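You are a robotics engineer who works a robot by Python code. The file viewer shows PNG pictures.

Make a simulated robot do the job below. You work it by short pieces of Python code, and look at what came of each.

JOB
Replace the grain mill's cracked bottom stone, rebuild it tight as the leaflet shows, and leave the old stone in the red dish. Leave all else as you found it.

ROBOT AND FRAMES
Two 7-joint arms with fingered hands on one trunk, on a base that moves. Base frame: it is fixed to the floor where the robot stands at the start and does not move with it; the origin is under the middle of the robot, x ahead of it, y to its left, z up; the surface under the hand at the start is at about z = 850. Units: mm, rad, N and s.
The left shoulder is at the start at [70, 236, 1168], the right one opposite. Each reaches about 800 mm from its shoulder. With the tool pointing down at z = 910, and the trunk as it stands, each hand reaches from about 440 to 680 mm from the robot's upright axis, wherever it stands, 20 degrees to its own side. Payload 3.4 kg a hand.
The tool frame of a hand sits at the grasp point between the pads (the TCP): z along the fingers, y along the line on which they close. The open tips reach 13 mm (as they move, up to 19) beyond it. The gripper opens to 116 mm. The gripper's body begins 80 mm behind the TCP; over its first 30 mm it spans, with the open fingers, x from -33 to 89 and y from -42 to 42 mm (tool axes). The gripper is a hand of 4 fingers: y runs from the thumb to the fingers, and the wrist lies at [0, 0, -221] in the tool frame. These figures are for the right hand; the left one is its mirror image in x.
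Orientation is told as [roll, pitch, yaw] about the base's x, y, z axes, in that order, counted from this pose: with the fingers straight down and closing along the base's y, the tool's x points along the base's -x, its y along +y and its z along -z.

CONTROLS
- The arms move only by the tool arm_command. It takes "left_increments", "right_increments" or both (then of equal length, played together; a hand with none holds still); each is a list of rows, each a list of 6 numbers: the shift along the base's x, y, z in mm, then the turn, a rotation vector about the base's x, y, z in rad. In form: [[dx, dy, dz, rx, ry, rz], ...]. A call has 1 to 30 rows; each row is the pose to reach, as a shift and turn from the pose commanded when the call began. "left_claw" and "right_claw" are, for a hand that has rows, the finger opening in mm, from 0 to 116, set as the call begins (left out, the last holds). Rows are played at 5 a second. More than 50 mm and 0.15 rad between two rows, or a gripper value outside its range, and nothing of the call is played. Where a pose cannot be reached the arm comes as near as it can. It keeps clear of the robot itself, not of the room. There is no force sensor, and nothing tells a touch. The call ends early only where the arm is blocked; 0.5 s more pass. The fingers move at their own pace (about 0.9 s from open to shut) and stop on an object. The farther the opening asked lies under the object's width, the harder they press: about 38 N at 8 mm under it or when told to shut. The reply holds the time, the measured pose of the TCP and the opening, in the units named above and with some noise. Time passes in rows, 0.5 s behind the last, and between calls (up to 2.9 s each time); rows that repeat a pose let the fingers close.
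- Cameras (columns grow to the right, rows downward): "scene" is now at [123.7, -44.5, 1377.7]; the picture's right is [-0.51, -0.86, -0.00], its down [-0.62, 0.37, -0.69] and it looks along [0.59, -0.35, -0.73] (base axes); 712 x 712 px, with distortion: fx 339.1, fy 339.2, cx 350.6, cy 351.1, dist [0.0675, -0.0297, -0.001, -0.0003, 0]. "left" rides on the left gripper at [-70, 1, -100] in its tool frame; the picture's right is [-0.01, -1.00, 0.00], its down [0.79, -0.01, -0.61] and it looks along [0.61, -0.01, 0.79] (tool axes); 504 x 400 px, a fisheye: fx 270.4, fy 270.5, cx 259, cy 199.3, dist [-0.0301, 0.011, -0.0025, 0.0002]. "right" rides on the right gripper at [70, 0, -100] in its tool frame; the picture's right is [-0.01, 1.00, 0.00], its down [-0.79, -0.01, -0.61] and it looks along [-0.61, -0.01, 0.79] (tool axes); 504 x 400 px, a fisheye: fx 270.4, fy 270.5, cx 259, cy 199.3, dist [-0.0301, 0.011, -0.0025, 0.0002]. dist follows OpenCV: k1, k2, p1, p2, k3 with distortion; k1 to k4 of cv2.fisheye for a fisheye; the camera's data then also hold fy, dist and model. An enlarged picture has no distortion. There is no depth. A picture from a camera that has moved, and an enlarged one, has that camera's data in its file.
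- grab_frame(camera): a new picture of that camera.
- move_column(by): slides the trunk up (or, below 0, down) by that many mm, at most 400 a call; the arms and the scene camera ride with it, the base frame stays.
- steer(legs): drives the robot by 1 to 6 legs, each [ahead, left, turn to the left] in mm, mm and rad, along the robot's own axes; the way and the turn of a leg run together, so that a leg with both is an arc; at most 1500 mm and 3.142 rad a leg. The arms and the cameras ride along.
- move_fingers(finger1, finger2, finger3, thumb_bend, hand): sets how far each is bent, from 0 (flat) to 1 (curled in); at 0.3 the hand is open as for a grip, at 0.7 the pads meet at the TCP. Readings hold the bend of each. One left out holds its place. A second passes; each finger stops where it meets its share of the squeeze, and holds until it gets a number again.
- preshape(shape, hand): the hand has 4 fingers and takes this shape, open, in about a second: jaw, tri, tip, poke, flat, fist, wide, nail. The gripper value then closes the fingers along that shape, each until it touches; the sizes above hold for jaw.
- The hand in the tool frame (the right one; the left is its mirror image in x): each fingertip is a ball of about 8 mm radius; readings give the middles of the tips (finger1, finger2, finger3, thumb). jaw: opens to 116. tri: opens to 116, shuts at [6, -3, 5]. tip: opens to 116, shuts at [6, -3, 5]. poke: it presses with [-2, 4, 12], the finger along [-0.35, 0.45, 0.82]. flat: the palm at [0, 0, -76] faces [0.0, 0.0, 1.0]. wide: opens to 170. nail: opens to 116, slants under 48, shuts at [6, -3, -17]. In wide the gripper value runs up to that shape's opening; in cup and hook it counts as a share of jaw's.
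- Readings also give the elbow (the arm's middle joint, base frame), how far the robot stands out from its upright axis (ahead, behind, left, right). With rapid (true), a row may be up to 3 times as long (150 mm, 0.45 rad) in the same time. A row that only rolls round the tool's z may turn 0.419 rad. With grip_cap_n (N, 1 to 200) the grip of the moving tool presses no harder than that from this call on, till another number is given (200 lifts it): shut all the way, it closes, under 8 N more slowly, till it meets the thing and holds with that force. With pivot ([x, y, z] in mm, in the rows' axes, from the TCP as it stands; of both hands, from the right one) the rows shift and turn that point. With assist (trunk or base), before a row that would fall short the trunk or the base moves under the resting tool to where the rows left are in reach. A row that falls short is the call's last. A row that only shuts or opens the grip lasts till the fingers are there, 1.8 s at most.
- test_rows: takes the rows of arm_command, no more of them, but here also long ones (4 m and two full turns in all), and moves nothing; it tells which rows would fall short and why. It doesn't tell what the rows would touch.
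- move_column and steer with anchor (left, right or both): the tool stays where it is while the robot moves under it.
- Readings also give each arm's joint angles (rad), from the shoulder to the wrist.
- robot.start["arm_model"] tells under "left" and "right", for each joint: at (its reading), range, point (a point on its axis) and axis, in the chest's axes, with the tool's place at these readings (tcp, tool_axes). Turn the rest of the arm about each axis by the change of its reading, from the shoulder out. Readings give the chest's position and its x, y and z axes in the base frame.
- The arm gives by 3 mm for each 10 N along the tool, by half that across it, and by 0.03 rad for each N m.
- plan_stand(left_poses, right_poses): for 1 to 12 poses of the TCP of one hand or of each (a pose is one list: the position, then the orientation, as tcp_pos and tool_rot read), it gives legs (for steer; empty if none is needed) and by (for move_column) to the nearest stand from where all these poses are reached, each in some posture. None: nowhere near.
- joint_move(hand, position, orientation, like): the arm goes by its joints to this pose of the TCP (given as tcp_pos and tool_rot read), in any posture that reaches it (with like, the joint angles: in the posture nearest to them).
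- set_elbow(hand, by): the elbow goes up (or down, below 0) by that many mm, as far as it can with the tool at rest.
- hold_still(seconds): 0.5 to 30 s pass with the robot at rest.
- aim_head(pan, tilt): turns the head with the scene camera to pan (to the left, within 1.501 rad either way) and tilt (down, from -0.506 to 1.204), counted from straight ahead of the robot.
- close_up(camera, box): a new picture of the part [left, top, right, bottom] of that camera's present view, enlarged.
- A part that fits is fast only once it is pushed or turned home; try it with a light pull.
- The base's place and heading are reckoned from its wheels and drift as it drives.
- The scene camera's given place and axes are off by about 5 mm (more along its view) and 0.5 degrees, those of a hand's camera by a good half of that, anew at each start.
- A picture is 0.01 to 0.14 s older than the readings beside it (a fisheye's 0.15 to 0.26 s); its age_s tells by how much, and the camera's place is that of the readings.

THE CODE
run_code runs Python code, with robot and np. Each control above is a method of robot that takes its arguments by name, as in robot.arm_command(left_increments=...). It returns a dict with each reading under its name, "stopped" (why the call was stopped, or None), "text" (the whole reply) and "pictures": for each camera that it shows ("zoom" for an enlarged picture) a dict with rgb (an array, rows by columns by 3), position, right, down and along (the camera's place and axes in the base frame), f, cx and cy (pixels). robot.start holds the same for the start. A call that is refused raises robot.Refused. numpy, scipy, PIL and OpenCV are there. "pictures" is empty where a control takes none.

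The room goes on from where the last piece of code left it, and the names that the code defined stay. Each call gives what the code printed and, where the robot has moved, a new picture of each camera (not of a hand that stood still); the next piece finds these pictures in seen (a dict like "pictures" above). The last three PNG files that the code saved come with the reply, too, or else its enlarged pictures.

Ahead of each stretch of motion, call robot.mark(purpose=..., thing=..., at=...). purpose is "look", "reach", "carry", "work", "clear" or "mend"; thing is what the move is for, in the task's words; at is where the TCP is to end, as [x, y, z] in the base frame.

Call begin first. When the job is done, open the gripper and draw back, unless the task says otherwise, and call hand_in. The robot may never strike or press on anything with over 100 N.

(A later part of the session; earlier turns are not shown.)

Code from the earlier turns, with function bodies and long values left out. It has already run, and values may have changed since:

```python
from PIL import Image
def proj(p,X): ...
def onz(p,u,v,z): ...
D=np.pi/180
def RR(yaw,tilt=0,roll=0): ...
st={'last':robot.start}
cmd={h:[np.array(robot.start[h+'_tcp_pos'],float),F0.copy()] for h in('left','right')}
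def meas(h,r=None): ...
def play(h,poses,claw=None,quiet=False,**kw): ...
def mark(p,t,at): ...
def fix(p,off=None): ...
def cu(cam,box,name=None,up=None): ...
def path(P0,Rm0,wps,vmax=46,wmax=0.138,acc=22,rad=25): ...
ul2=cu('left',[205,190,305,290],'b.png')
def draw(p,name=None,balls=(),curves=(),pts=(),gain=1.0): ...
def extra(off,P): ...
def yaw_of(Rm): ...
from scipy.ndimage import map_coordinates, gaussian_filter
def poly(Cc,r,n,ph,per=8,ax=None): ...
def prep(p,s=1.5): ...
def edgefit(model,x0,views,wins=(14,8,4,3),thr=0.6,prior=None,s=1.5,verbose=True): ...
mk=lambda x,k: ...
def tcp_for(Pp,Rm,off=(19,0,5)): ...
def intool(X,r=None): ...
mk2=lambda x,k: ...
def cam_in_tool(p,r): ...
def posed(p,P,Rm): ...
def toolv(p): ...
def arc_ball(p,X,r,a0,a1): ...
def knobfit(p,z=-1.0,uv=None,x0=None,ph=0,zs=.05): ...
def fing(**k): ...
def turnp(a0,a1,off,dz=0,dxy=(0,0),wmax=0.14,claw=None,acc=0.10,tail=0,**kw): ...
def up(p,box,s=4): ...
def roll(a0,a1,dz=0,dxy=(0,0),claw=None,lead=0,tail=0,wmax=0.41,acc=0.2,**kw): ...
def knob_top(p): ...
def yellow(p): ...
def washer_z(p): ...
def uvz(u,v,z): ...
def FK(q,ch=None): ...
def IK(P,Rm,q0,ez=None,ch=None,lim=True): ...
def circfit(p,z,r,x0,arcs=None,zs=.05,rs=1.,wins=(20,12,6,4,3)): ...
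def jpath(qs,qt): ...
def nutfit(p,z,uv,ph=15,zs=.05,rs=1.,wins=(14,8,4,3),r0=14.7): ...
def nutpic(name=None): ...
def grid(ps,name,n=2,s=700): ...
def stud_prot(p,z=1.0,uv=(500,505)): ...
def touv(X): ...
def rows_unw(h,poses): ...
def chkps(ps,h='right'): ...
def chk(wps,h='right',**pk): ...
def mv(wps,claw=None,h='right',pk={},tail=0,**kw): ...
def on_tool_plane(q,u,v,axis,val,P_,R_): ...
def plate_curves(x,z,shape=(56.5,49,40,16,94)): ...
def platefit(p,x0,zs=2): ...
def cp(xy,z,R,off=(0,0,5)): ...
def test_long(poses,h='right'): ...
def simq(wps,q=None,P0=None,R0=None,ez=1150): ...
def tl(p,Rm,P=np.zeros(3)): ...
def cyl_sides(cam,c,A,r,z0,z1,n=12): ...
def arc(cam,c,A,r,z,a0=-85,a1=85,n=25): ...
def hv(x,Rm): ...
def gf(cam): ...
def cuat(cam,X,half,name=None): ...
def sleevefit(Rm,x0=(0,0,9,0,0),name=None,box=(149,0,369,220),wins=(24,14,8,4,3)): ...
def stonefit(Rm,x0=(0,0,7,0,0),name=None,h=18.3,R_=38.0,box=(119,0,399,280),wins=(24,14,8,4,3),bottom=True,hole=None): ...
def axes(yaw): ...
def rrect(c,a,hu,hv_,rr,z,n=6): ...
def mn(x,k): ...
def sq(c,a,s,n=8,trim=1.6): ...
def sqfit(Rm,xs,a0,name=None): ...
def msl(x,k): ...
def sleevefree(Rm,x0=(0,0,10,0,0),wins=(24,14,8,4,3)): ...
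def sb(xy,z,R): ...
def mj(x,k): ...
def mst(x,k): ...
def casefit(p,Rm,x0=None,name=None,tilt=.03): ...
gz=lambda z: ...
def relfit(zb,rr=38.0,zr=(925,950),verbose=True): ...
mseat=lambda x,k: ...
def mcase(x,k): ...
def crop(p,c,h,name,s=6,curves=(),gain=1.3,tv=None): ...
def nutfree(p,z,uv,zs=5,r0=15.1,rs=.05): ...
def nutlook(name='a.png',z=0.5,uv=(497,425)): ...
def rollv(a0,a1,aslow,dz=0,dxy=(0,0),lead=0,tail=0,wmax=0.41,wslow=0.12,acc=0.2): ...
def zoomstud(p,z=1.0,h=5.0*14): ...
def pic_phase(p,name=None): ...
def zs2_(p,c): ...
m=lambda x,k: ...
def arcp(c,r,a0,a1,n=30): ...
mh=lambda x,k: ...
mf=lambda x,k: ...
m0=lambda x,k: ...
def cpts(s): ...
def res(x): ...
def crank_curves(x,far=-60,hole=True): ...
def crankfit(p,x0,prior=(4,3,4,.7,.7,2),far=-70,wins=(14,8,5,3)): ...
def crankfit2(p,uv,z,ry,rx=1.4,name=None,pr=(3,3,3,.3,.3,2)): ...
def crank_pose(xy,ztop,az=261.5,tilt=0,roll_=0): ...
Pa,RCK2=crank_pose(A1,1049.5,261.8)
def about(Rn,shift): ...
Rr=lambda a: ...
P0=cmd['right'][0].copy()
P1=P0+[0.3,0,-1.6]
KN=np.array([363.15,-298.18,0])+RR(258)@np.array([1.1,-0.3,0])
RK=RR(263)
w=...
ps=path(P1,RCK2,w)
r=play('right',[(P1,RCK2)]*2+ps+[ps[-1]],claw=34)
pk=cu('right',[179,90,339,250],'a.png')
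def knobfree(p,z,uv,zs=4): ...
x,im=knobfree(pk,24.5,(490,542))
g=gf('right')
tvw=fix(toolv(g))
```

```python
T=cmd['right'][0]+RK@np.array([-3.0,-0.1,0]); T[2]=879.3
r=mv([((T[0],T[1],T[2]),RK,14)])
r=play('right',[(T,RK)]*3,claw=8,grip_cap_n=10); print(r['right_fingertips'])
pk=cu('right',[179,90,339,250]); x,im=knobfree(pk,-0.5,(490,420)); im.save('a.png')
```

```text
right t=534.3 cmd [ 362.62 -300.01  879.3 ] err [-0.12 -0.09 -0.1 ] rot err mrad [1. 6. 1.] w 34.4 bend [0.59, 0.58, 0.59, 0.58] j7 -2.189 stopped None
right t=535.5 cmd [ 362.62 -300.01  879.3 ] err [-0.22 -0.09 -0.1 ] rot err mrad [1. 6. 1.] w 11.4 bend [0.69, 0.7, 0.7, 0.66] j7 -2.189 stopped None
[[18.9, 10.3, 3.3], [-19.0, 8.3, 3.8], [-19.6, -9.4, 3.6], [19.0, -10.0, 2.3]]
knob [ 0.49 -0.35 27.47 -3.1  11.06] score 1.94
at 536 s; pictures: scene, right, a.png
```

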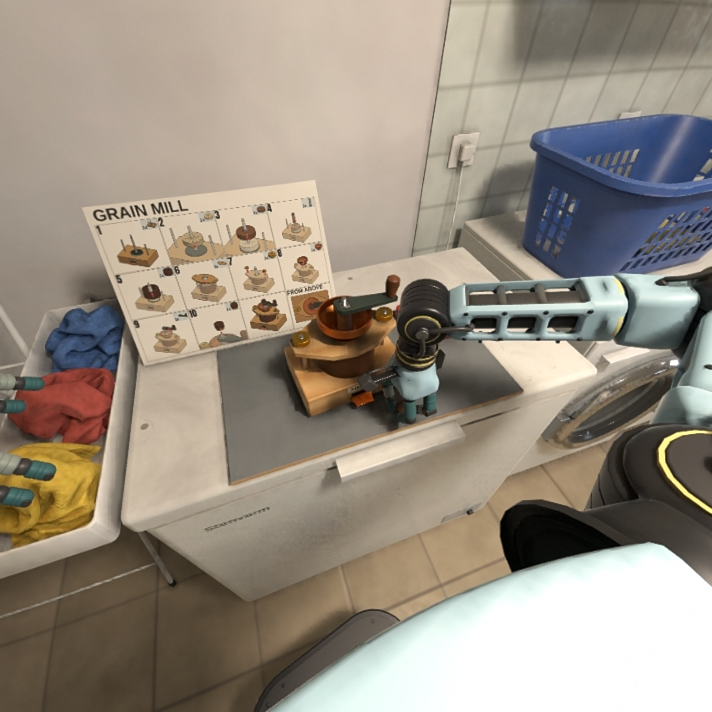

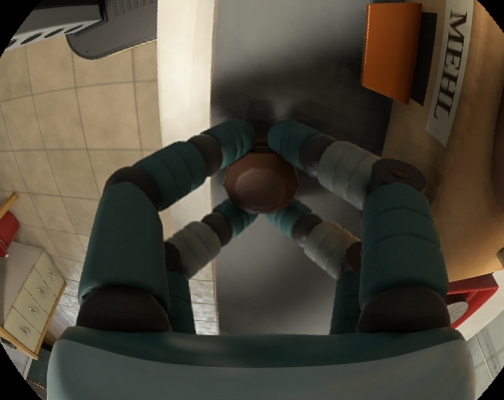

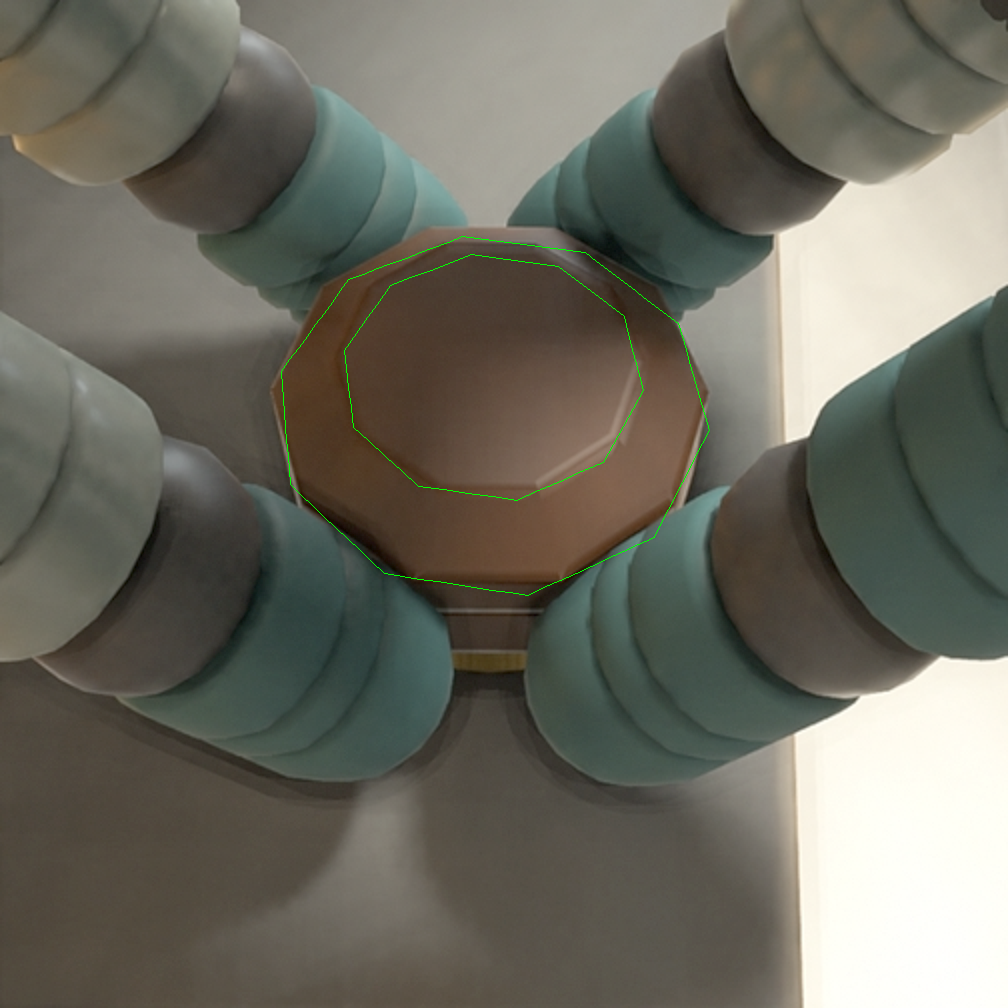

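```python
AXc=np.array([496.6,-256.2]); RK2=RR(288)
mark('carry','knob',[AXc[0],AXc[1],1062])
P0=cmd['right'][0].copy()
w=[((P0[0],P0[1],905),RK,16,8),((368,-298,1065),RR(270),46,45),((465,-262,1094),RR(285),46,25),((AXc[0],AXc[1],1090),RK2,30,8),((AXc[0],AXc[1],1078),RK2,10)]
r=mv(w,tail=1); print(r['right_fingertips'])
pk=cu('right',[179,90,339,250]); x,im=knobfree(pk,-3,(490,400)); im.save('a.png')
pl_=cuat('left',[496,-257,1055],17,'b.png'); ps_=cuat('scene',[496,-257,1055],24,'c.png')
```

```text
right t=538.3 cmd [ 496.6 -256.2 1078. ] err [-0.8 -0.8  0.8] rot err mrad [2. 2. 6.] w 9.6 bend [0.7, 0.7, 0.7, 0.67] j7 -2.712 stopped None
[[18.9, 9.9, 2.3], [-18.8, 8.5, 3.1], [-19.0, -8.3, 2.9], [19.0, -10.0, 2.3]]
knob [ 1.31 -0.31 15.97 -6.7  10.76] score 2.43
at 538 s; pictures: scene, right, a.png, b.png, c.png
```

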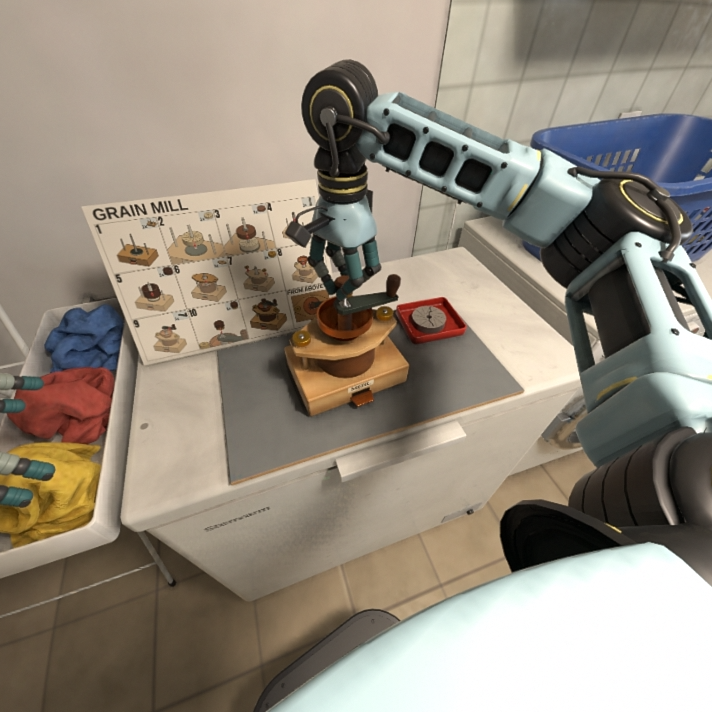

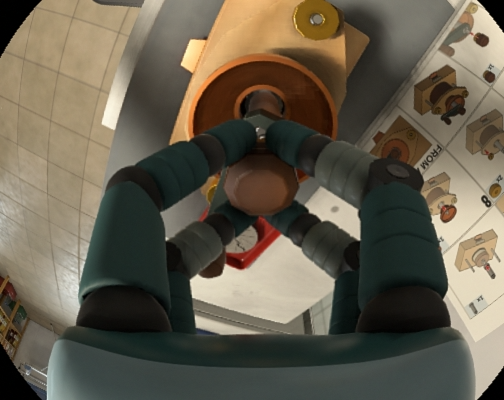

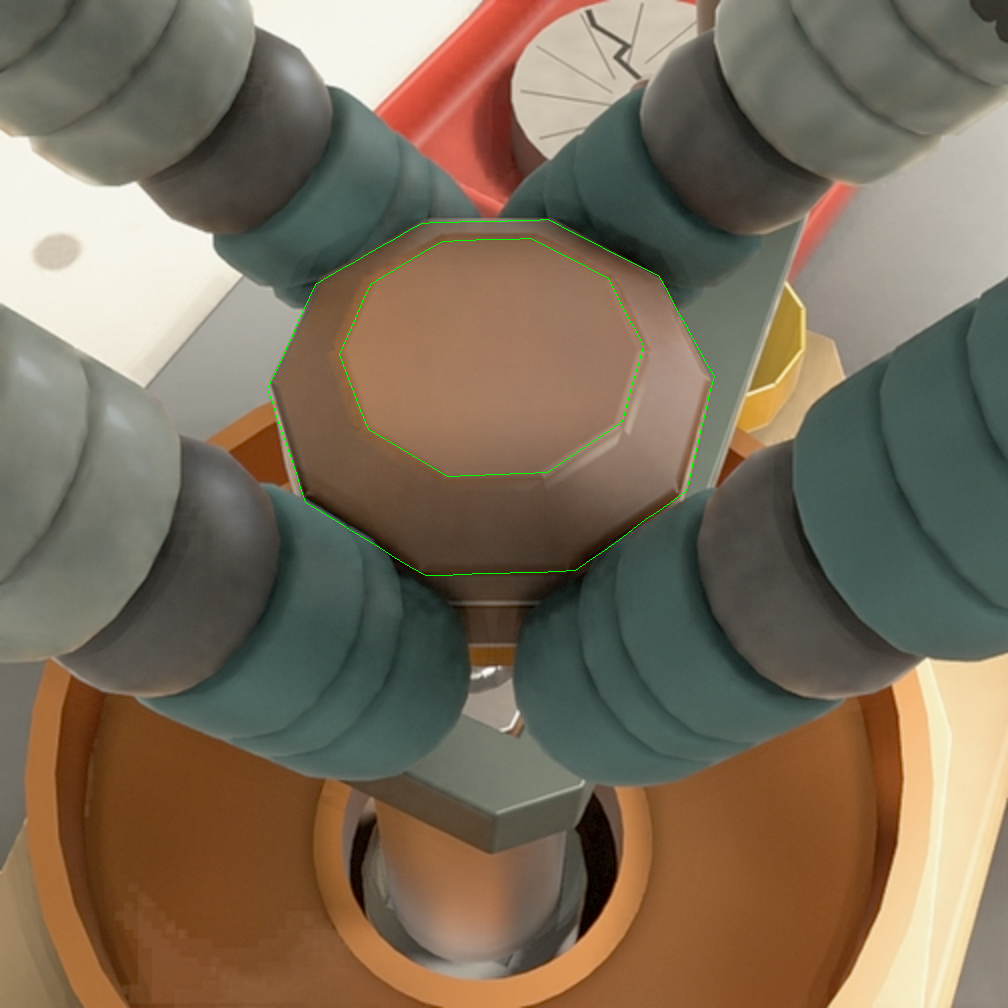

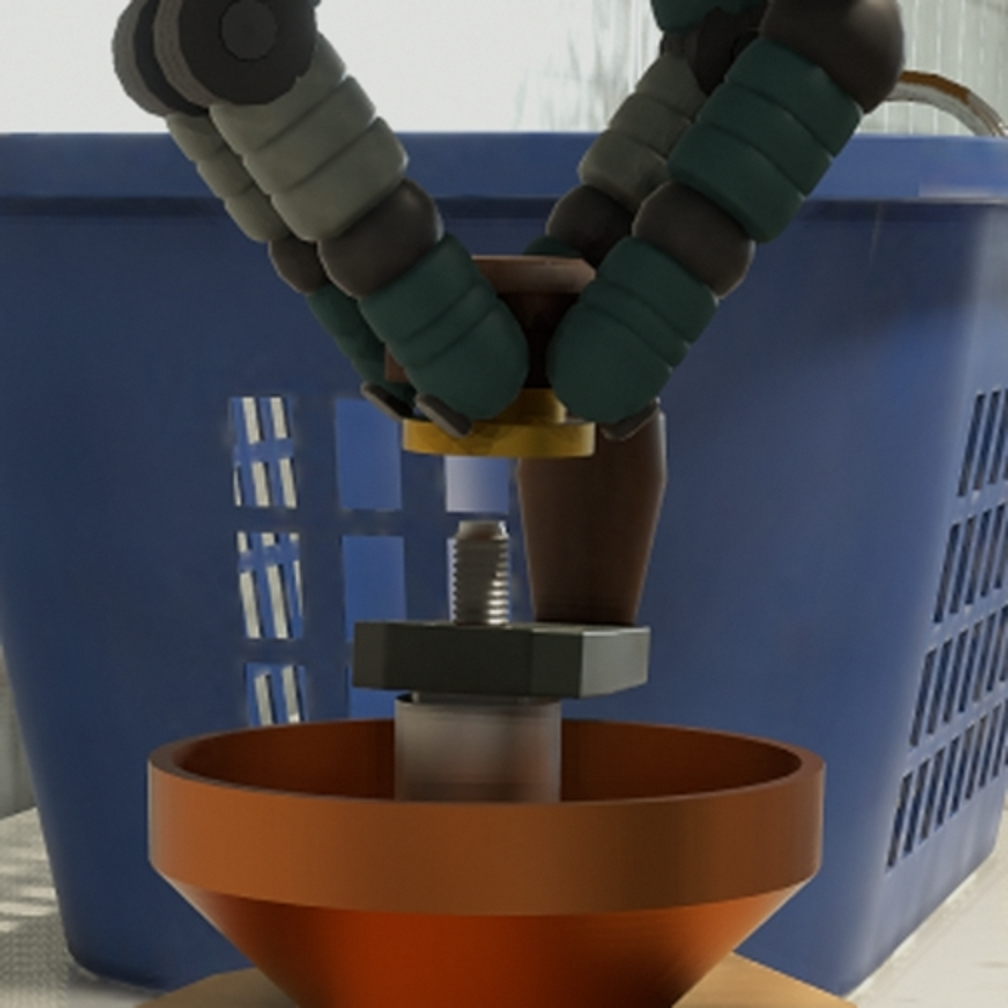

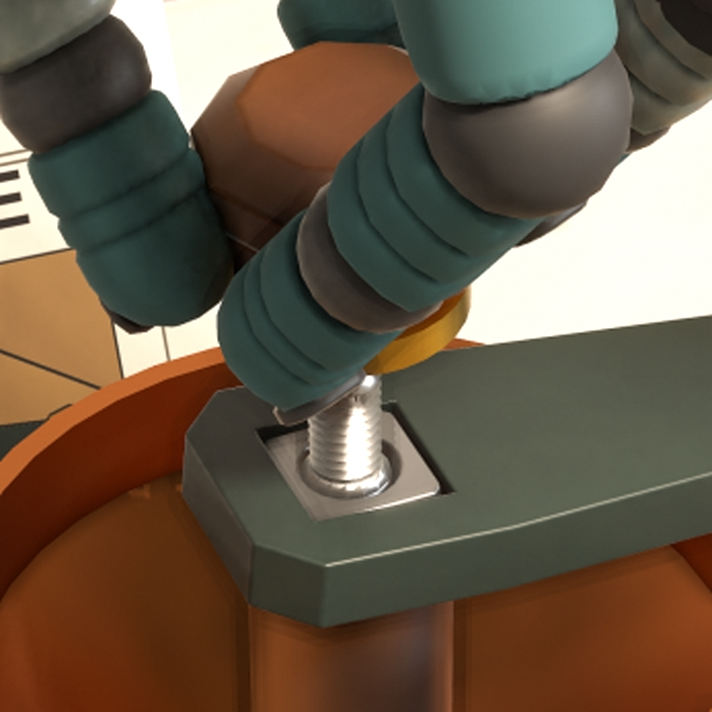

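```python
XY=cmd['right'][0][:2]+[2.45,-0.87]
r=mv([((XY[0],XY[1],1073.5),RK2,5,1),((XY[0],XY[1],1069.8),RK2,3)],tail=1)
pl_=cuat('left',[496,-257,1055],17,'b.png'); ps_=cuat('scene',[496,-257,1055],24,'c.png')
```

```text
right t=539.7 cmd [ 499.05 -257.07 1069.8 ] err [-0.25 -1.13  0.  ] rot err mrad [2. 2. 6.] w 9.5 bend [0.68, 0.69, 0.7, 0.67] j7 -2.721 stopped None
at 540 s; pictures: scene, right, b.png, c.png
```

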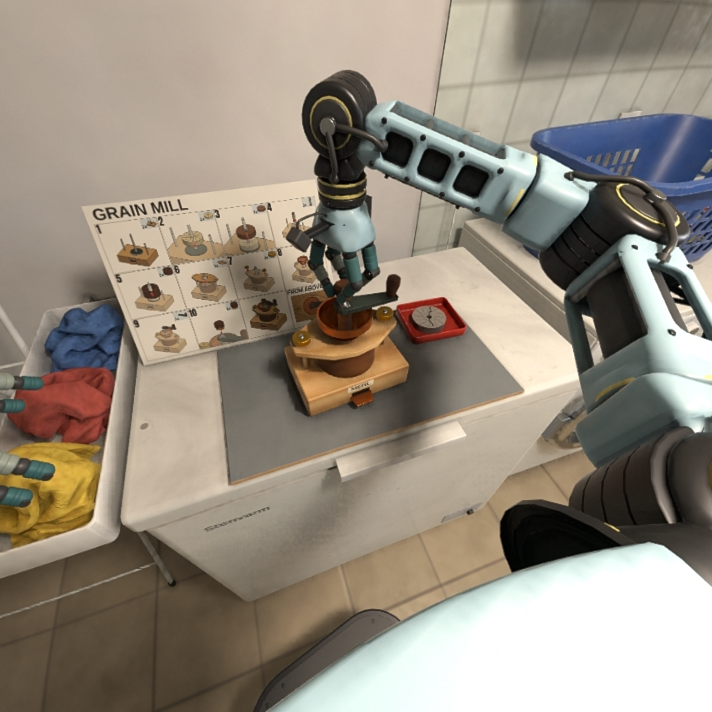

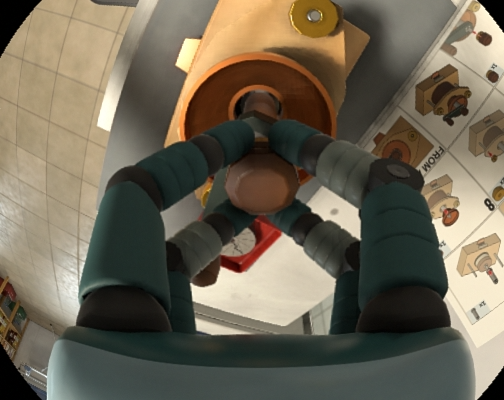

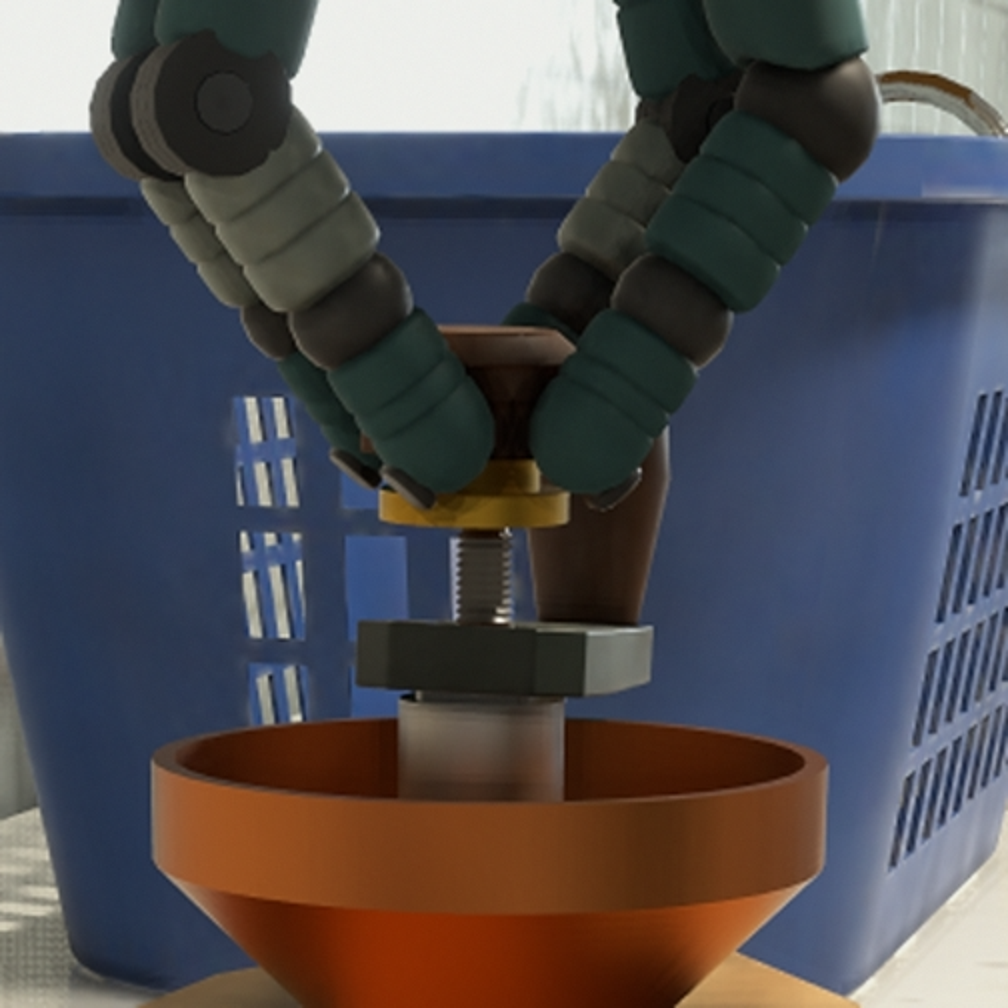

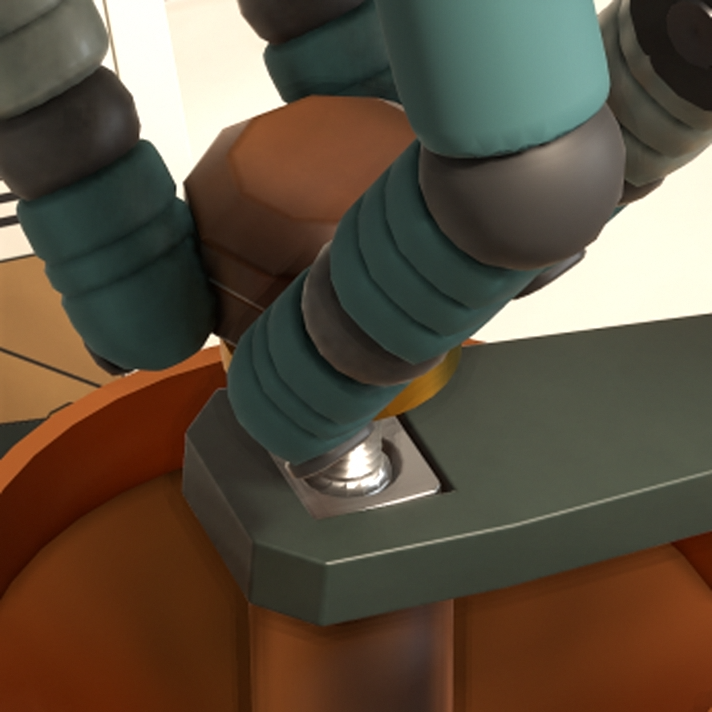

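```python
XY=cmd['right'][0][:2]+[-1.15,0.45]
ps=[(np.r_[XY,z],RK2) for z in (1069.8,1069.3,1068,1066.4,1064.8,1064.8)]
r=play('right',ps); print(r['right_fingertips'])
pl_=cuat('left',[496,-257,1055],17,'b.png')
```

```text
right t=541.5 cmd [ 497.9  -256.62 1064.8 ] err [-0.5  -0.48 -0.8 ] rot err mrad [2. 2. 6.] w 9.0 bend [0.68, 0.69, 0.7, 0.67] j7 -2.717 stopped None
[[18.8, 10.7, 4.3], [-18.9, 9.6, 4.0], [-18.8, -8.8, 3.1], [19.2, -11.1, 4.1]]
at 541 s; pictures: scene, right, b.png
```

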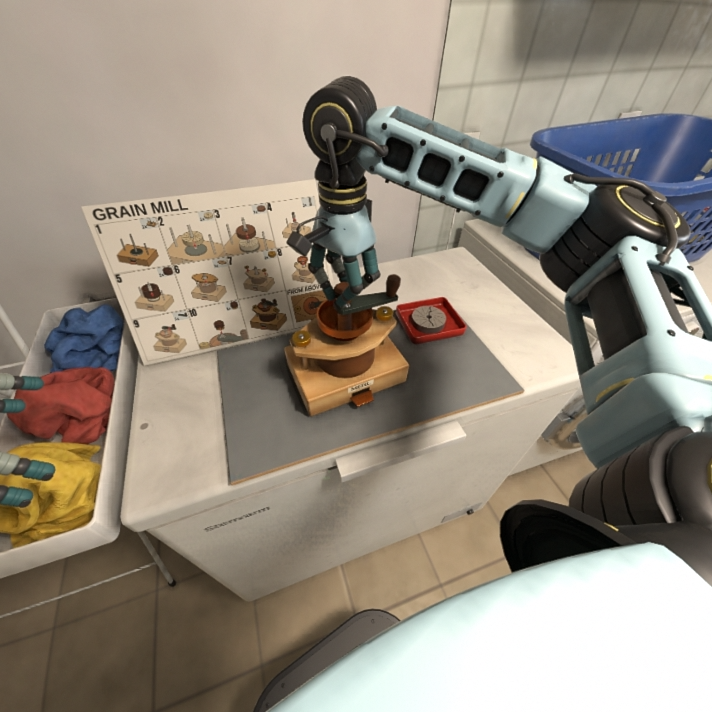

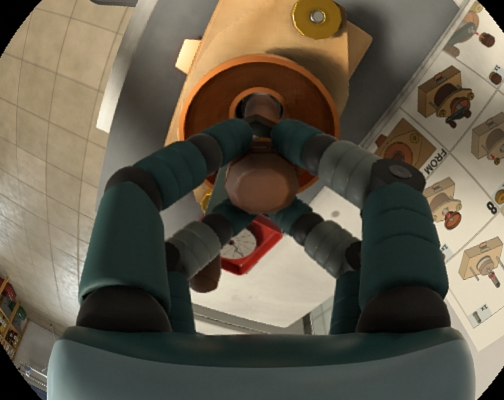

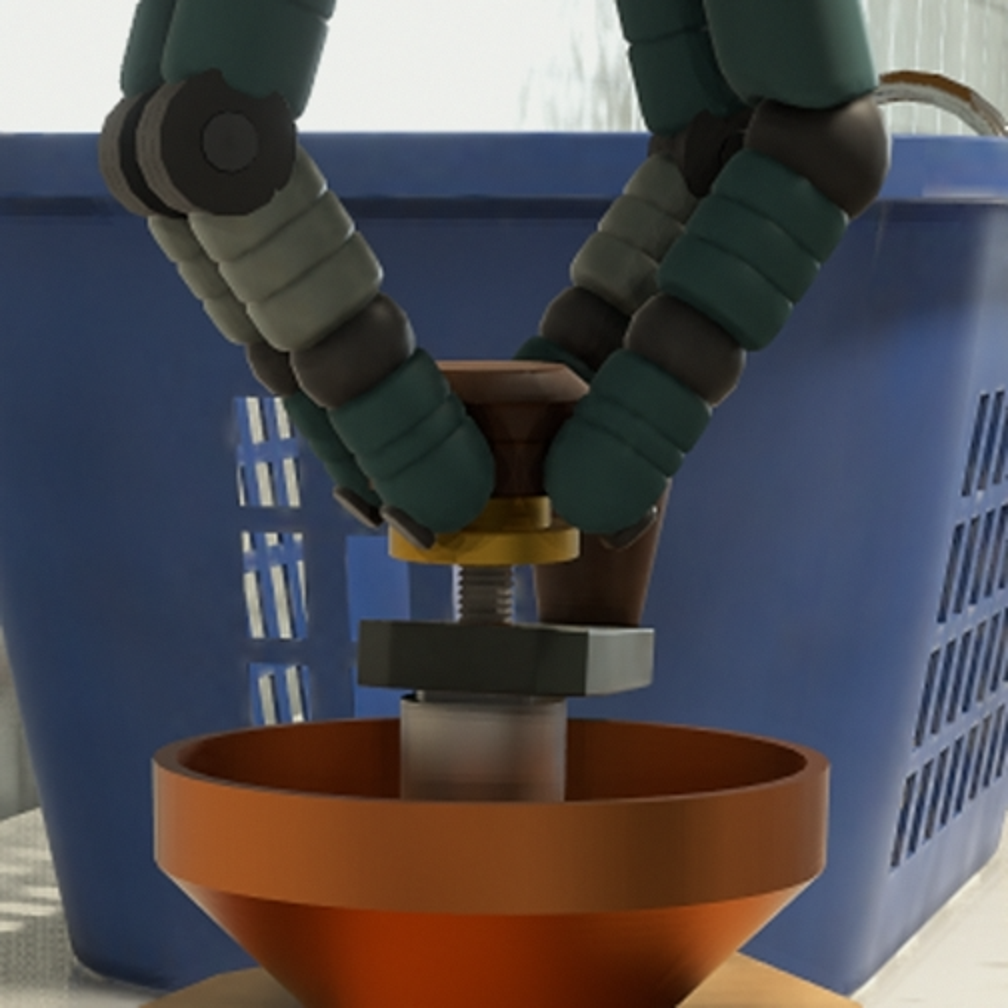

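```python
XK=np.array([497.6,-256.4])
mark('work','knob',[XK[0],XK[1],1058])
ps=path(cmd['right'][0],cmd['right'][1],[((XK[0],XK[1],1058.5),RK2,3)])
old=cmd['right']; cmd['right']=[ps[-1][0].copy(),RK2]; ps2=roll(288,-42,dz=-1.25); cmd['right']=old
r=play('right',ps+ps2); print(r['right_fingertips'])
la=cuat('left',[496,-257,1055],17,'c.png')
r=play('right',roll(-42,288,dz=4.2,lead=2,tail=1),claw=30); print(r['right_fingertips'])
def knoblook(name='a.png',z=-1,uv=(492,410)):
    pk=cu('right',[179,90,339,250]); x,im=knobfree(pk,z,uv)
    Pm,Rm=meas('right'); v=Rm@np.array([np.cos(x[2]*D),np.sin(x[2]*D),0]); ph=np.degrees(np.arctan2(v[1],v[0]))
    print('phase rel mill %.1f'%((ph+7.1)%36),'knob in cmd terms',(cmd['right'][0]+cmd['right'][1]@np.array([x[0],x[1],x[3]])).round(2))
    if name: im.save(name)
    return x
x=knoblook()
lb=cuat('left',[496,-257,1055],17,'b.png')
```

```text
right t=546.0 cmd [ 497.6  -256.4  1057.25] err [-0.1   0.6   0.45] rot err mrad [-3. -2.  3.] w 7.1 bend [0.68, 0.68, 0.69, 0.68] j7 3.009 stopped None
[[18.8, 10.7, 4.3], [-19.0, 10.7, 4.3], [-18.9, -10.2, 4.4], [18.5, -10.9, 5.0]]
right t=550.8 cmd [ 497.6  -256.4  1061.45] err [-0.4  -1.4   0.05] rot err mrad [-1. -4.  6.] w 29.7 bend [0.6, 0.6, 0.6, 0.6] j7 -2.726 stopped None
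[[19.2, 22.8, 4.0], [-19.3, 23.2, 5.2], [-18.5, -23.5, 3.9], [18.1, -23.2, 5.4]]
knob [ 0.87 -0.11 20.24 -2.27 10.77] score 2.46
phase rel mill 23.2 knob in cmd terms [ 497.23 -255.61 1063.72]
at 551 s; pictures: scene, right, c.png, a.png, b.png
```

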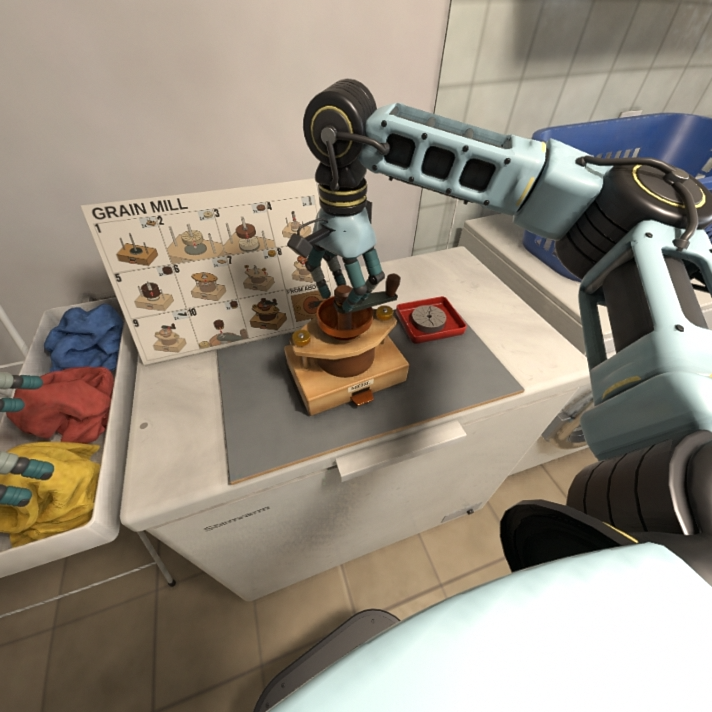

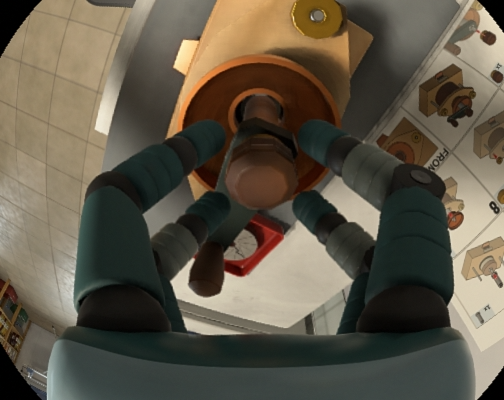

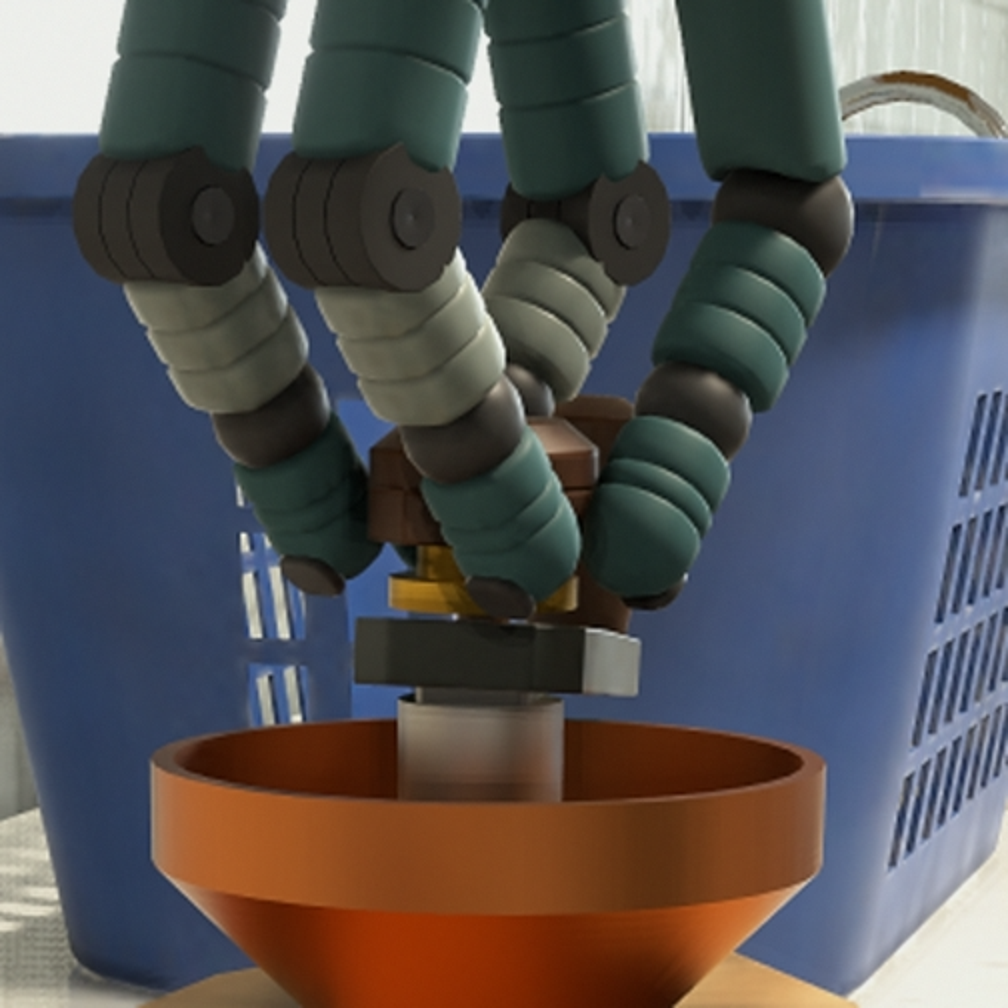

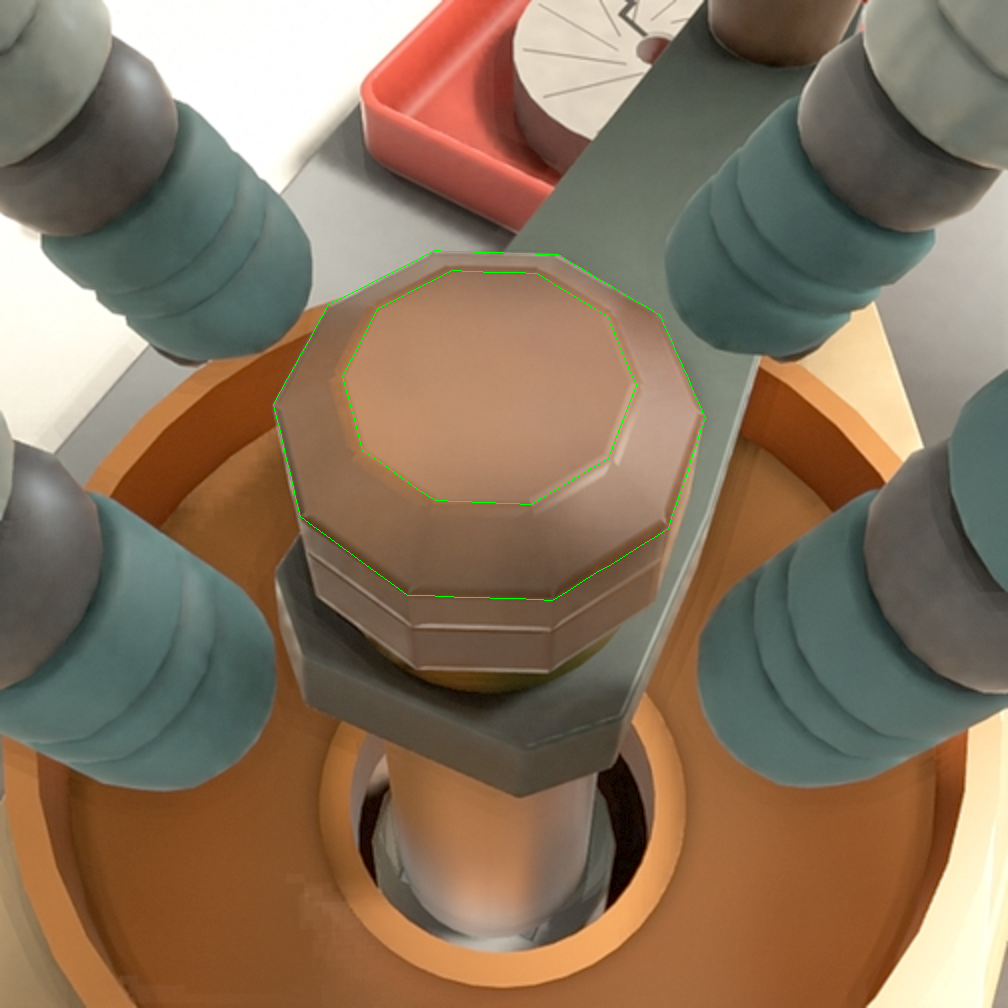

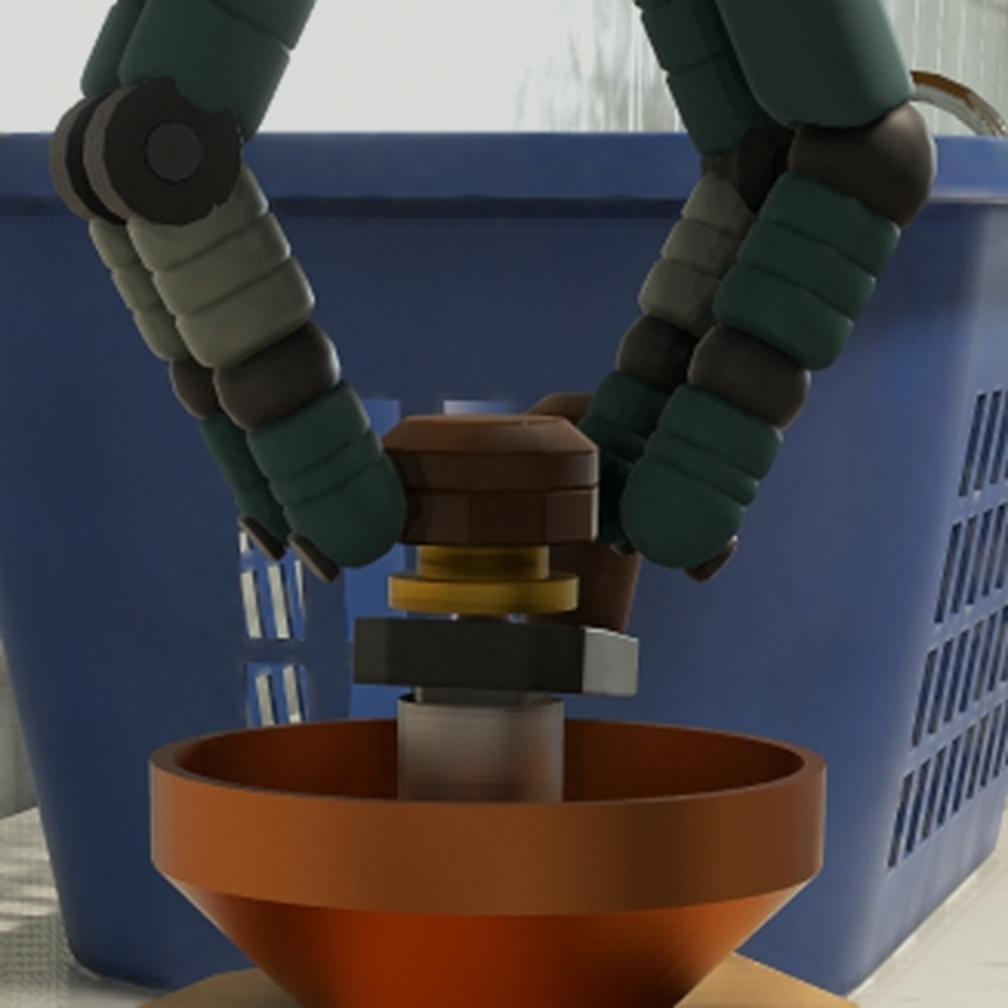

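```python
r=play('right',roll(288,-42,dz=-1.2,dxy=(-0.2,0.4),lead=2),claw=8,grip_cap_n=10); print(r['right_fingertips'])
r=play('right',roll(-42,288,dz=0.1,lead=2,tail=1),claw=30)
x=knoblook()
lb2=cuat('left',[496,-257,1055],17,'b.png')
Q=fix(ul2); u,v=proj(Q,np.array([495.5,-252.9,1045.]))[0]; s=2578/3760; h=504*s
Image.fromarray(np.clip(255*(ul2['rgb']/255.)**(1/1.2),0,255).astype(np.uint8)).transform((1008,1008),Image.EXTENT,(u-h,v-h,u+h,v+h),Image.BICUBIC).save('c.png')
```

```text
right t=555.8 cmd [ 497.4  -256.   1060.25] err [ 1.1  -1.5  -0.45] rot err mrad [-2. -1. -1.] w 8.9 bend [0.68, 0.69, 0.68, 0.67] j7 3.018 stopped None
[[18.3, 11.3, 4.0], [-19.0, 9.5, 4.2], [-19.5, -11.7, 3.2], [18.0, -10.5, 4.7]]
right t=560.5 cmd [ 497.4  -256.   1060.35] err [-0.9  -0.5  -0.15] rot err mrad [-1. -0.  1.] w 29.5 bend [0.59, 0.6, 0.6, 0.6] j7 -2.719 stopped None
knob [ 0.12  0.08 17.05 -2.38 10.77] score 2.43
phase rel mill 26.1 knob in cmd terms [ 497.44 -255.86 1062.73]
at 560 s; pictures: scene, a.png, b.png, c.png
```

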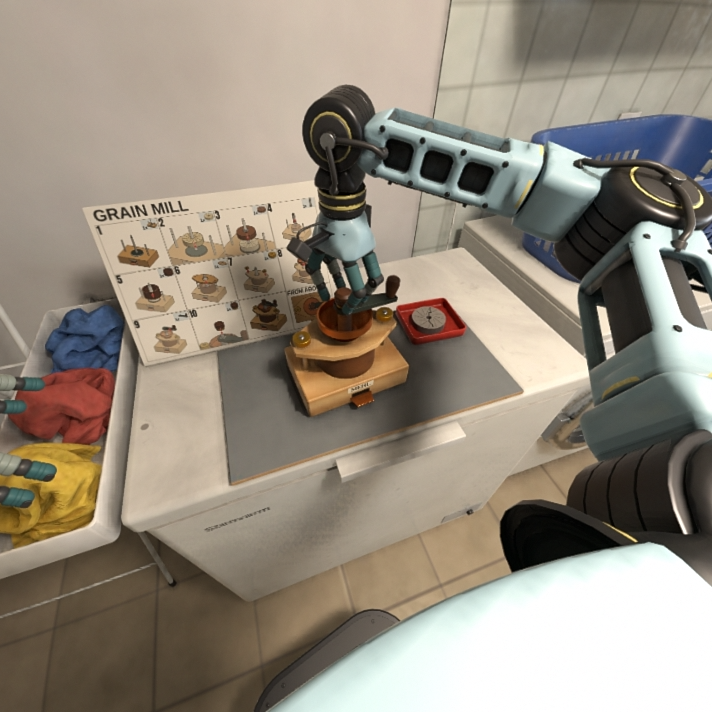

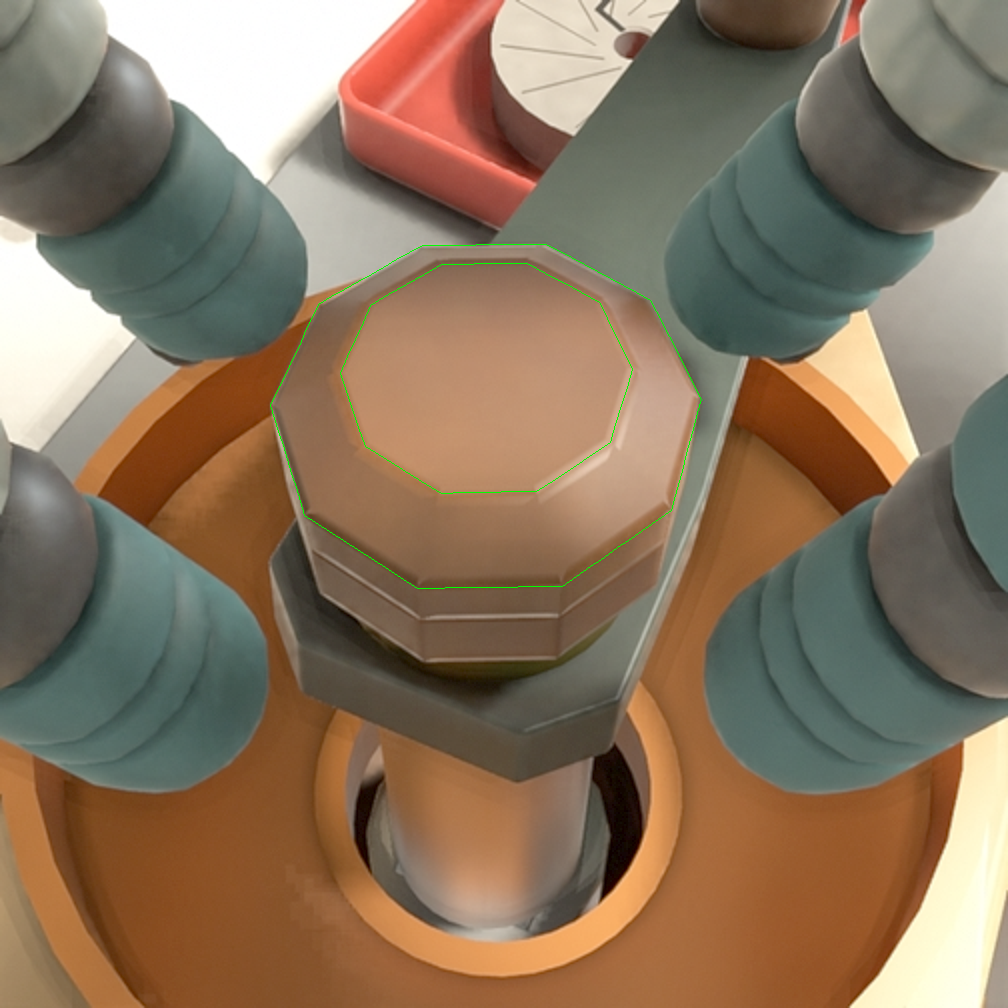

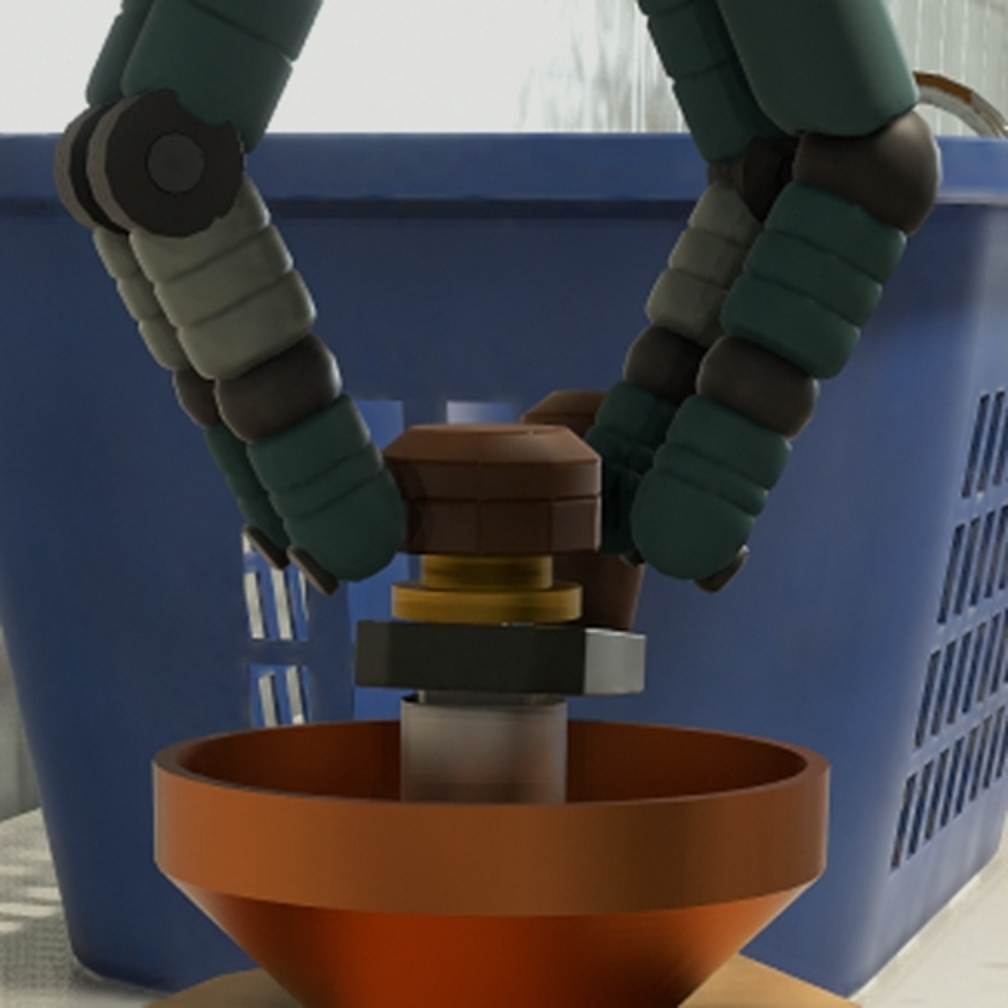

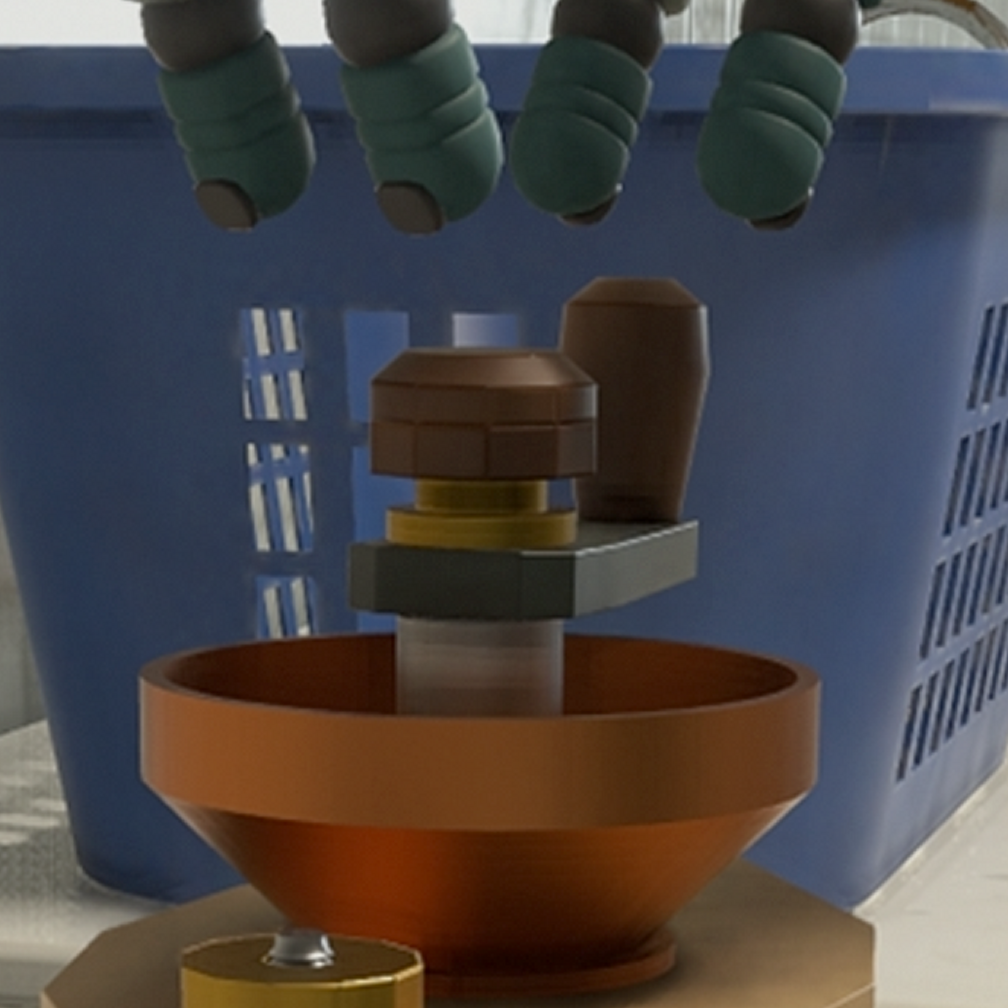

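```python
r=play('right',roll(288,-42,dz=-1.1,lead=2),claw=8,grip_cap_n=10); print(r['right_fingertips'])
r=play('right',roll(-42,288,dz=0.4,lead=2,tail=1),claw=30)
x=knoblook()
lb3=cuat('left',[496,-257,1055],17,'b.png'); cuat('scene',[494,-280,1040],40,'c.png')
```

```text
right t=565.5 cmd [ 497.4  -256.   1059.25] err [ 0.1  -0.7   1.45] rot err mrad [-0.  1.  0.] w 8.4 bend [0.67, 0.67, 0.68, 0.68] j7 3.016 stopped None
[[18.7, 12.1, 4.5], [-18.6, 13.5, 3.4], [-19.0, -11.5, 3.6], [19.0, -11.2, 4.8]]
right t=570.5 cmd [ 497.4  -256.   1059.65] err [0.7  0.2  0.65] rot err mrad [-1.  2.  3.] w 31.2 bend [0.6, 0.6, 0.59, 0.59] j7 -2.723 stopped None
knob [-0.61 -0.19 39.61 -2.   11.39] score 2.42
phase rel mill 3.6 knob in cmd terms [ 497.41 -256.64 1061.65]
at 571 s; pictures: scene, a.png, b.png, c.png
```

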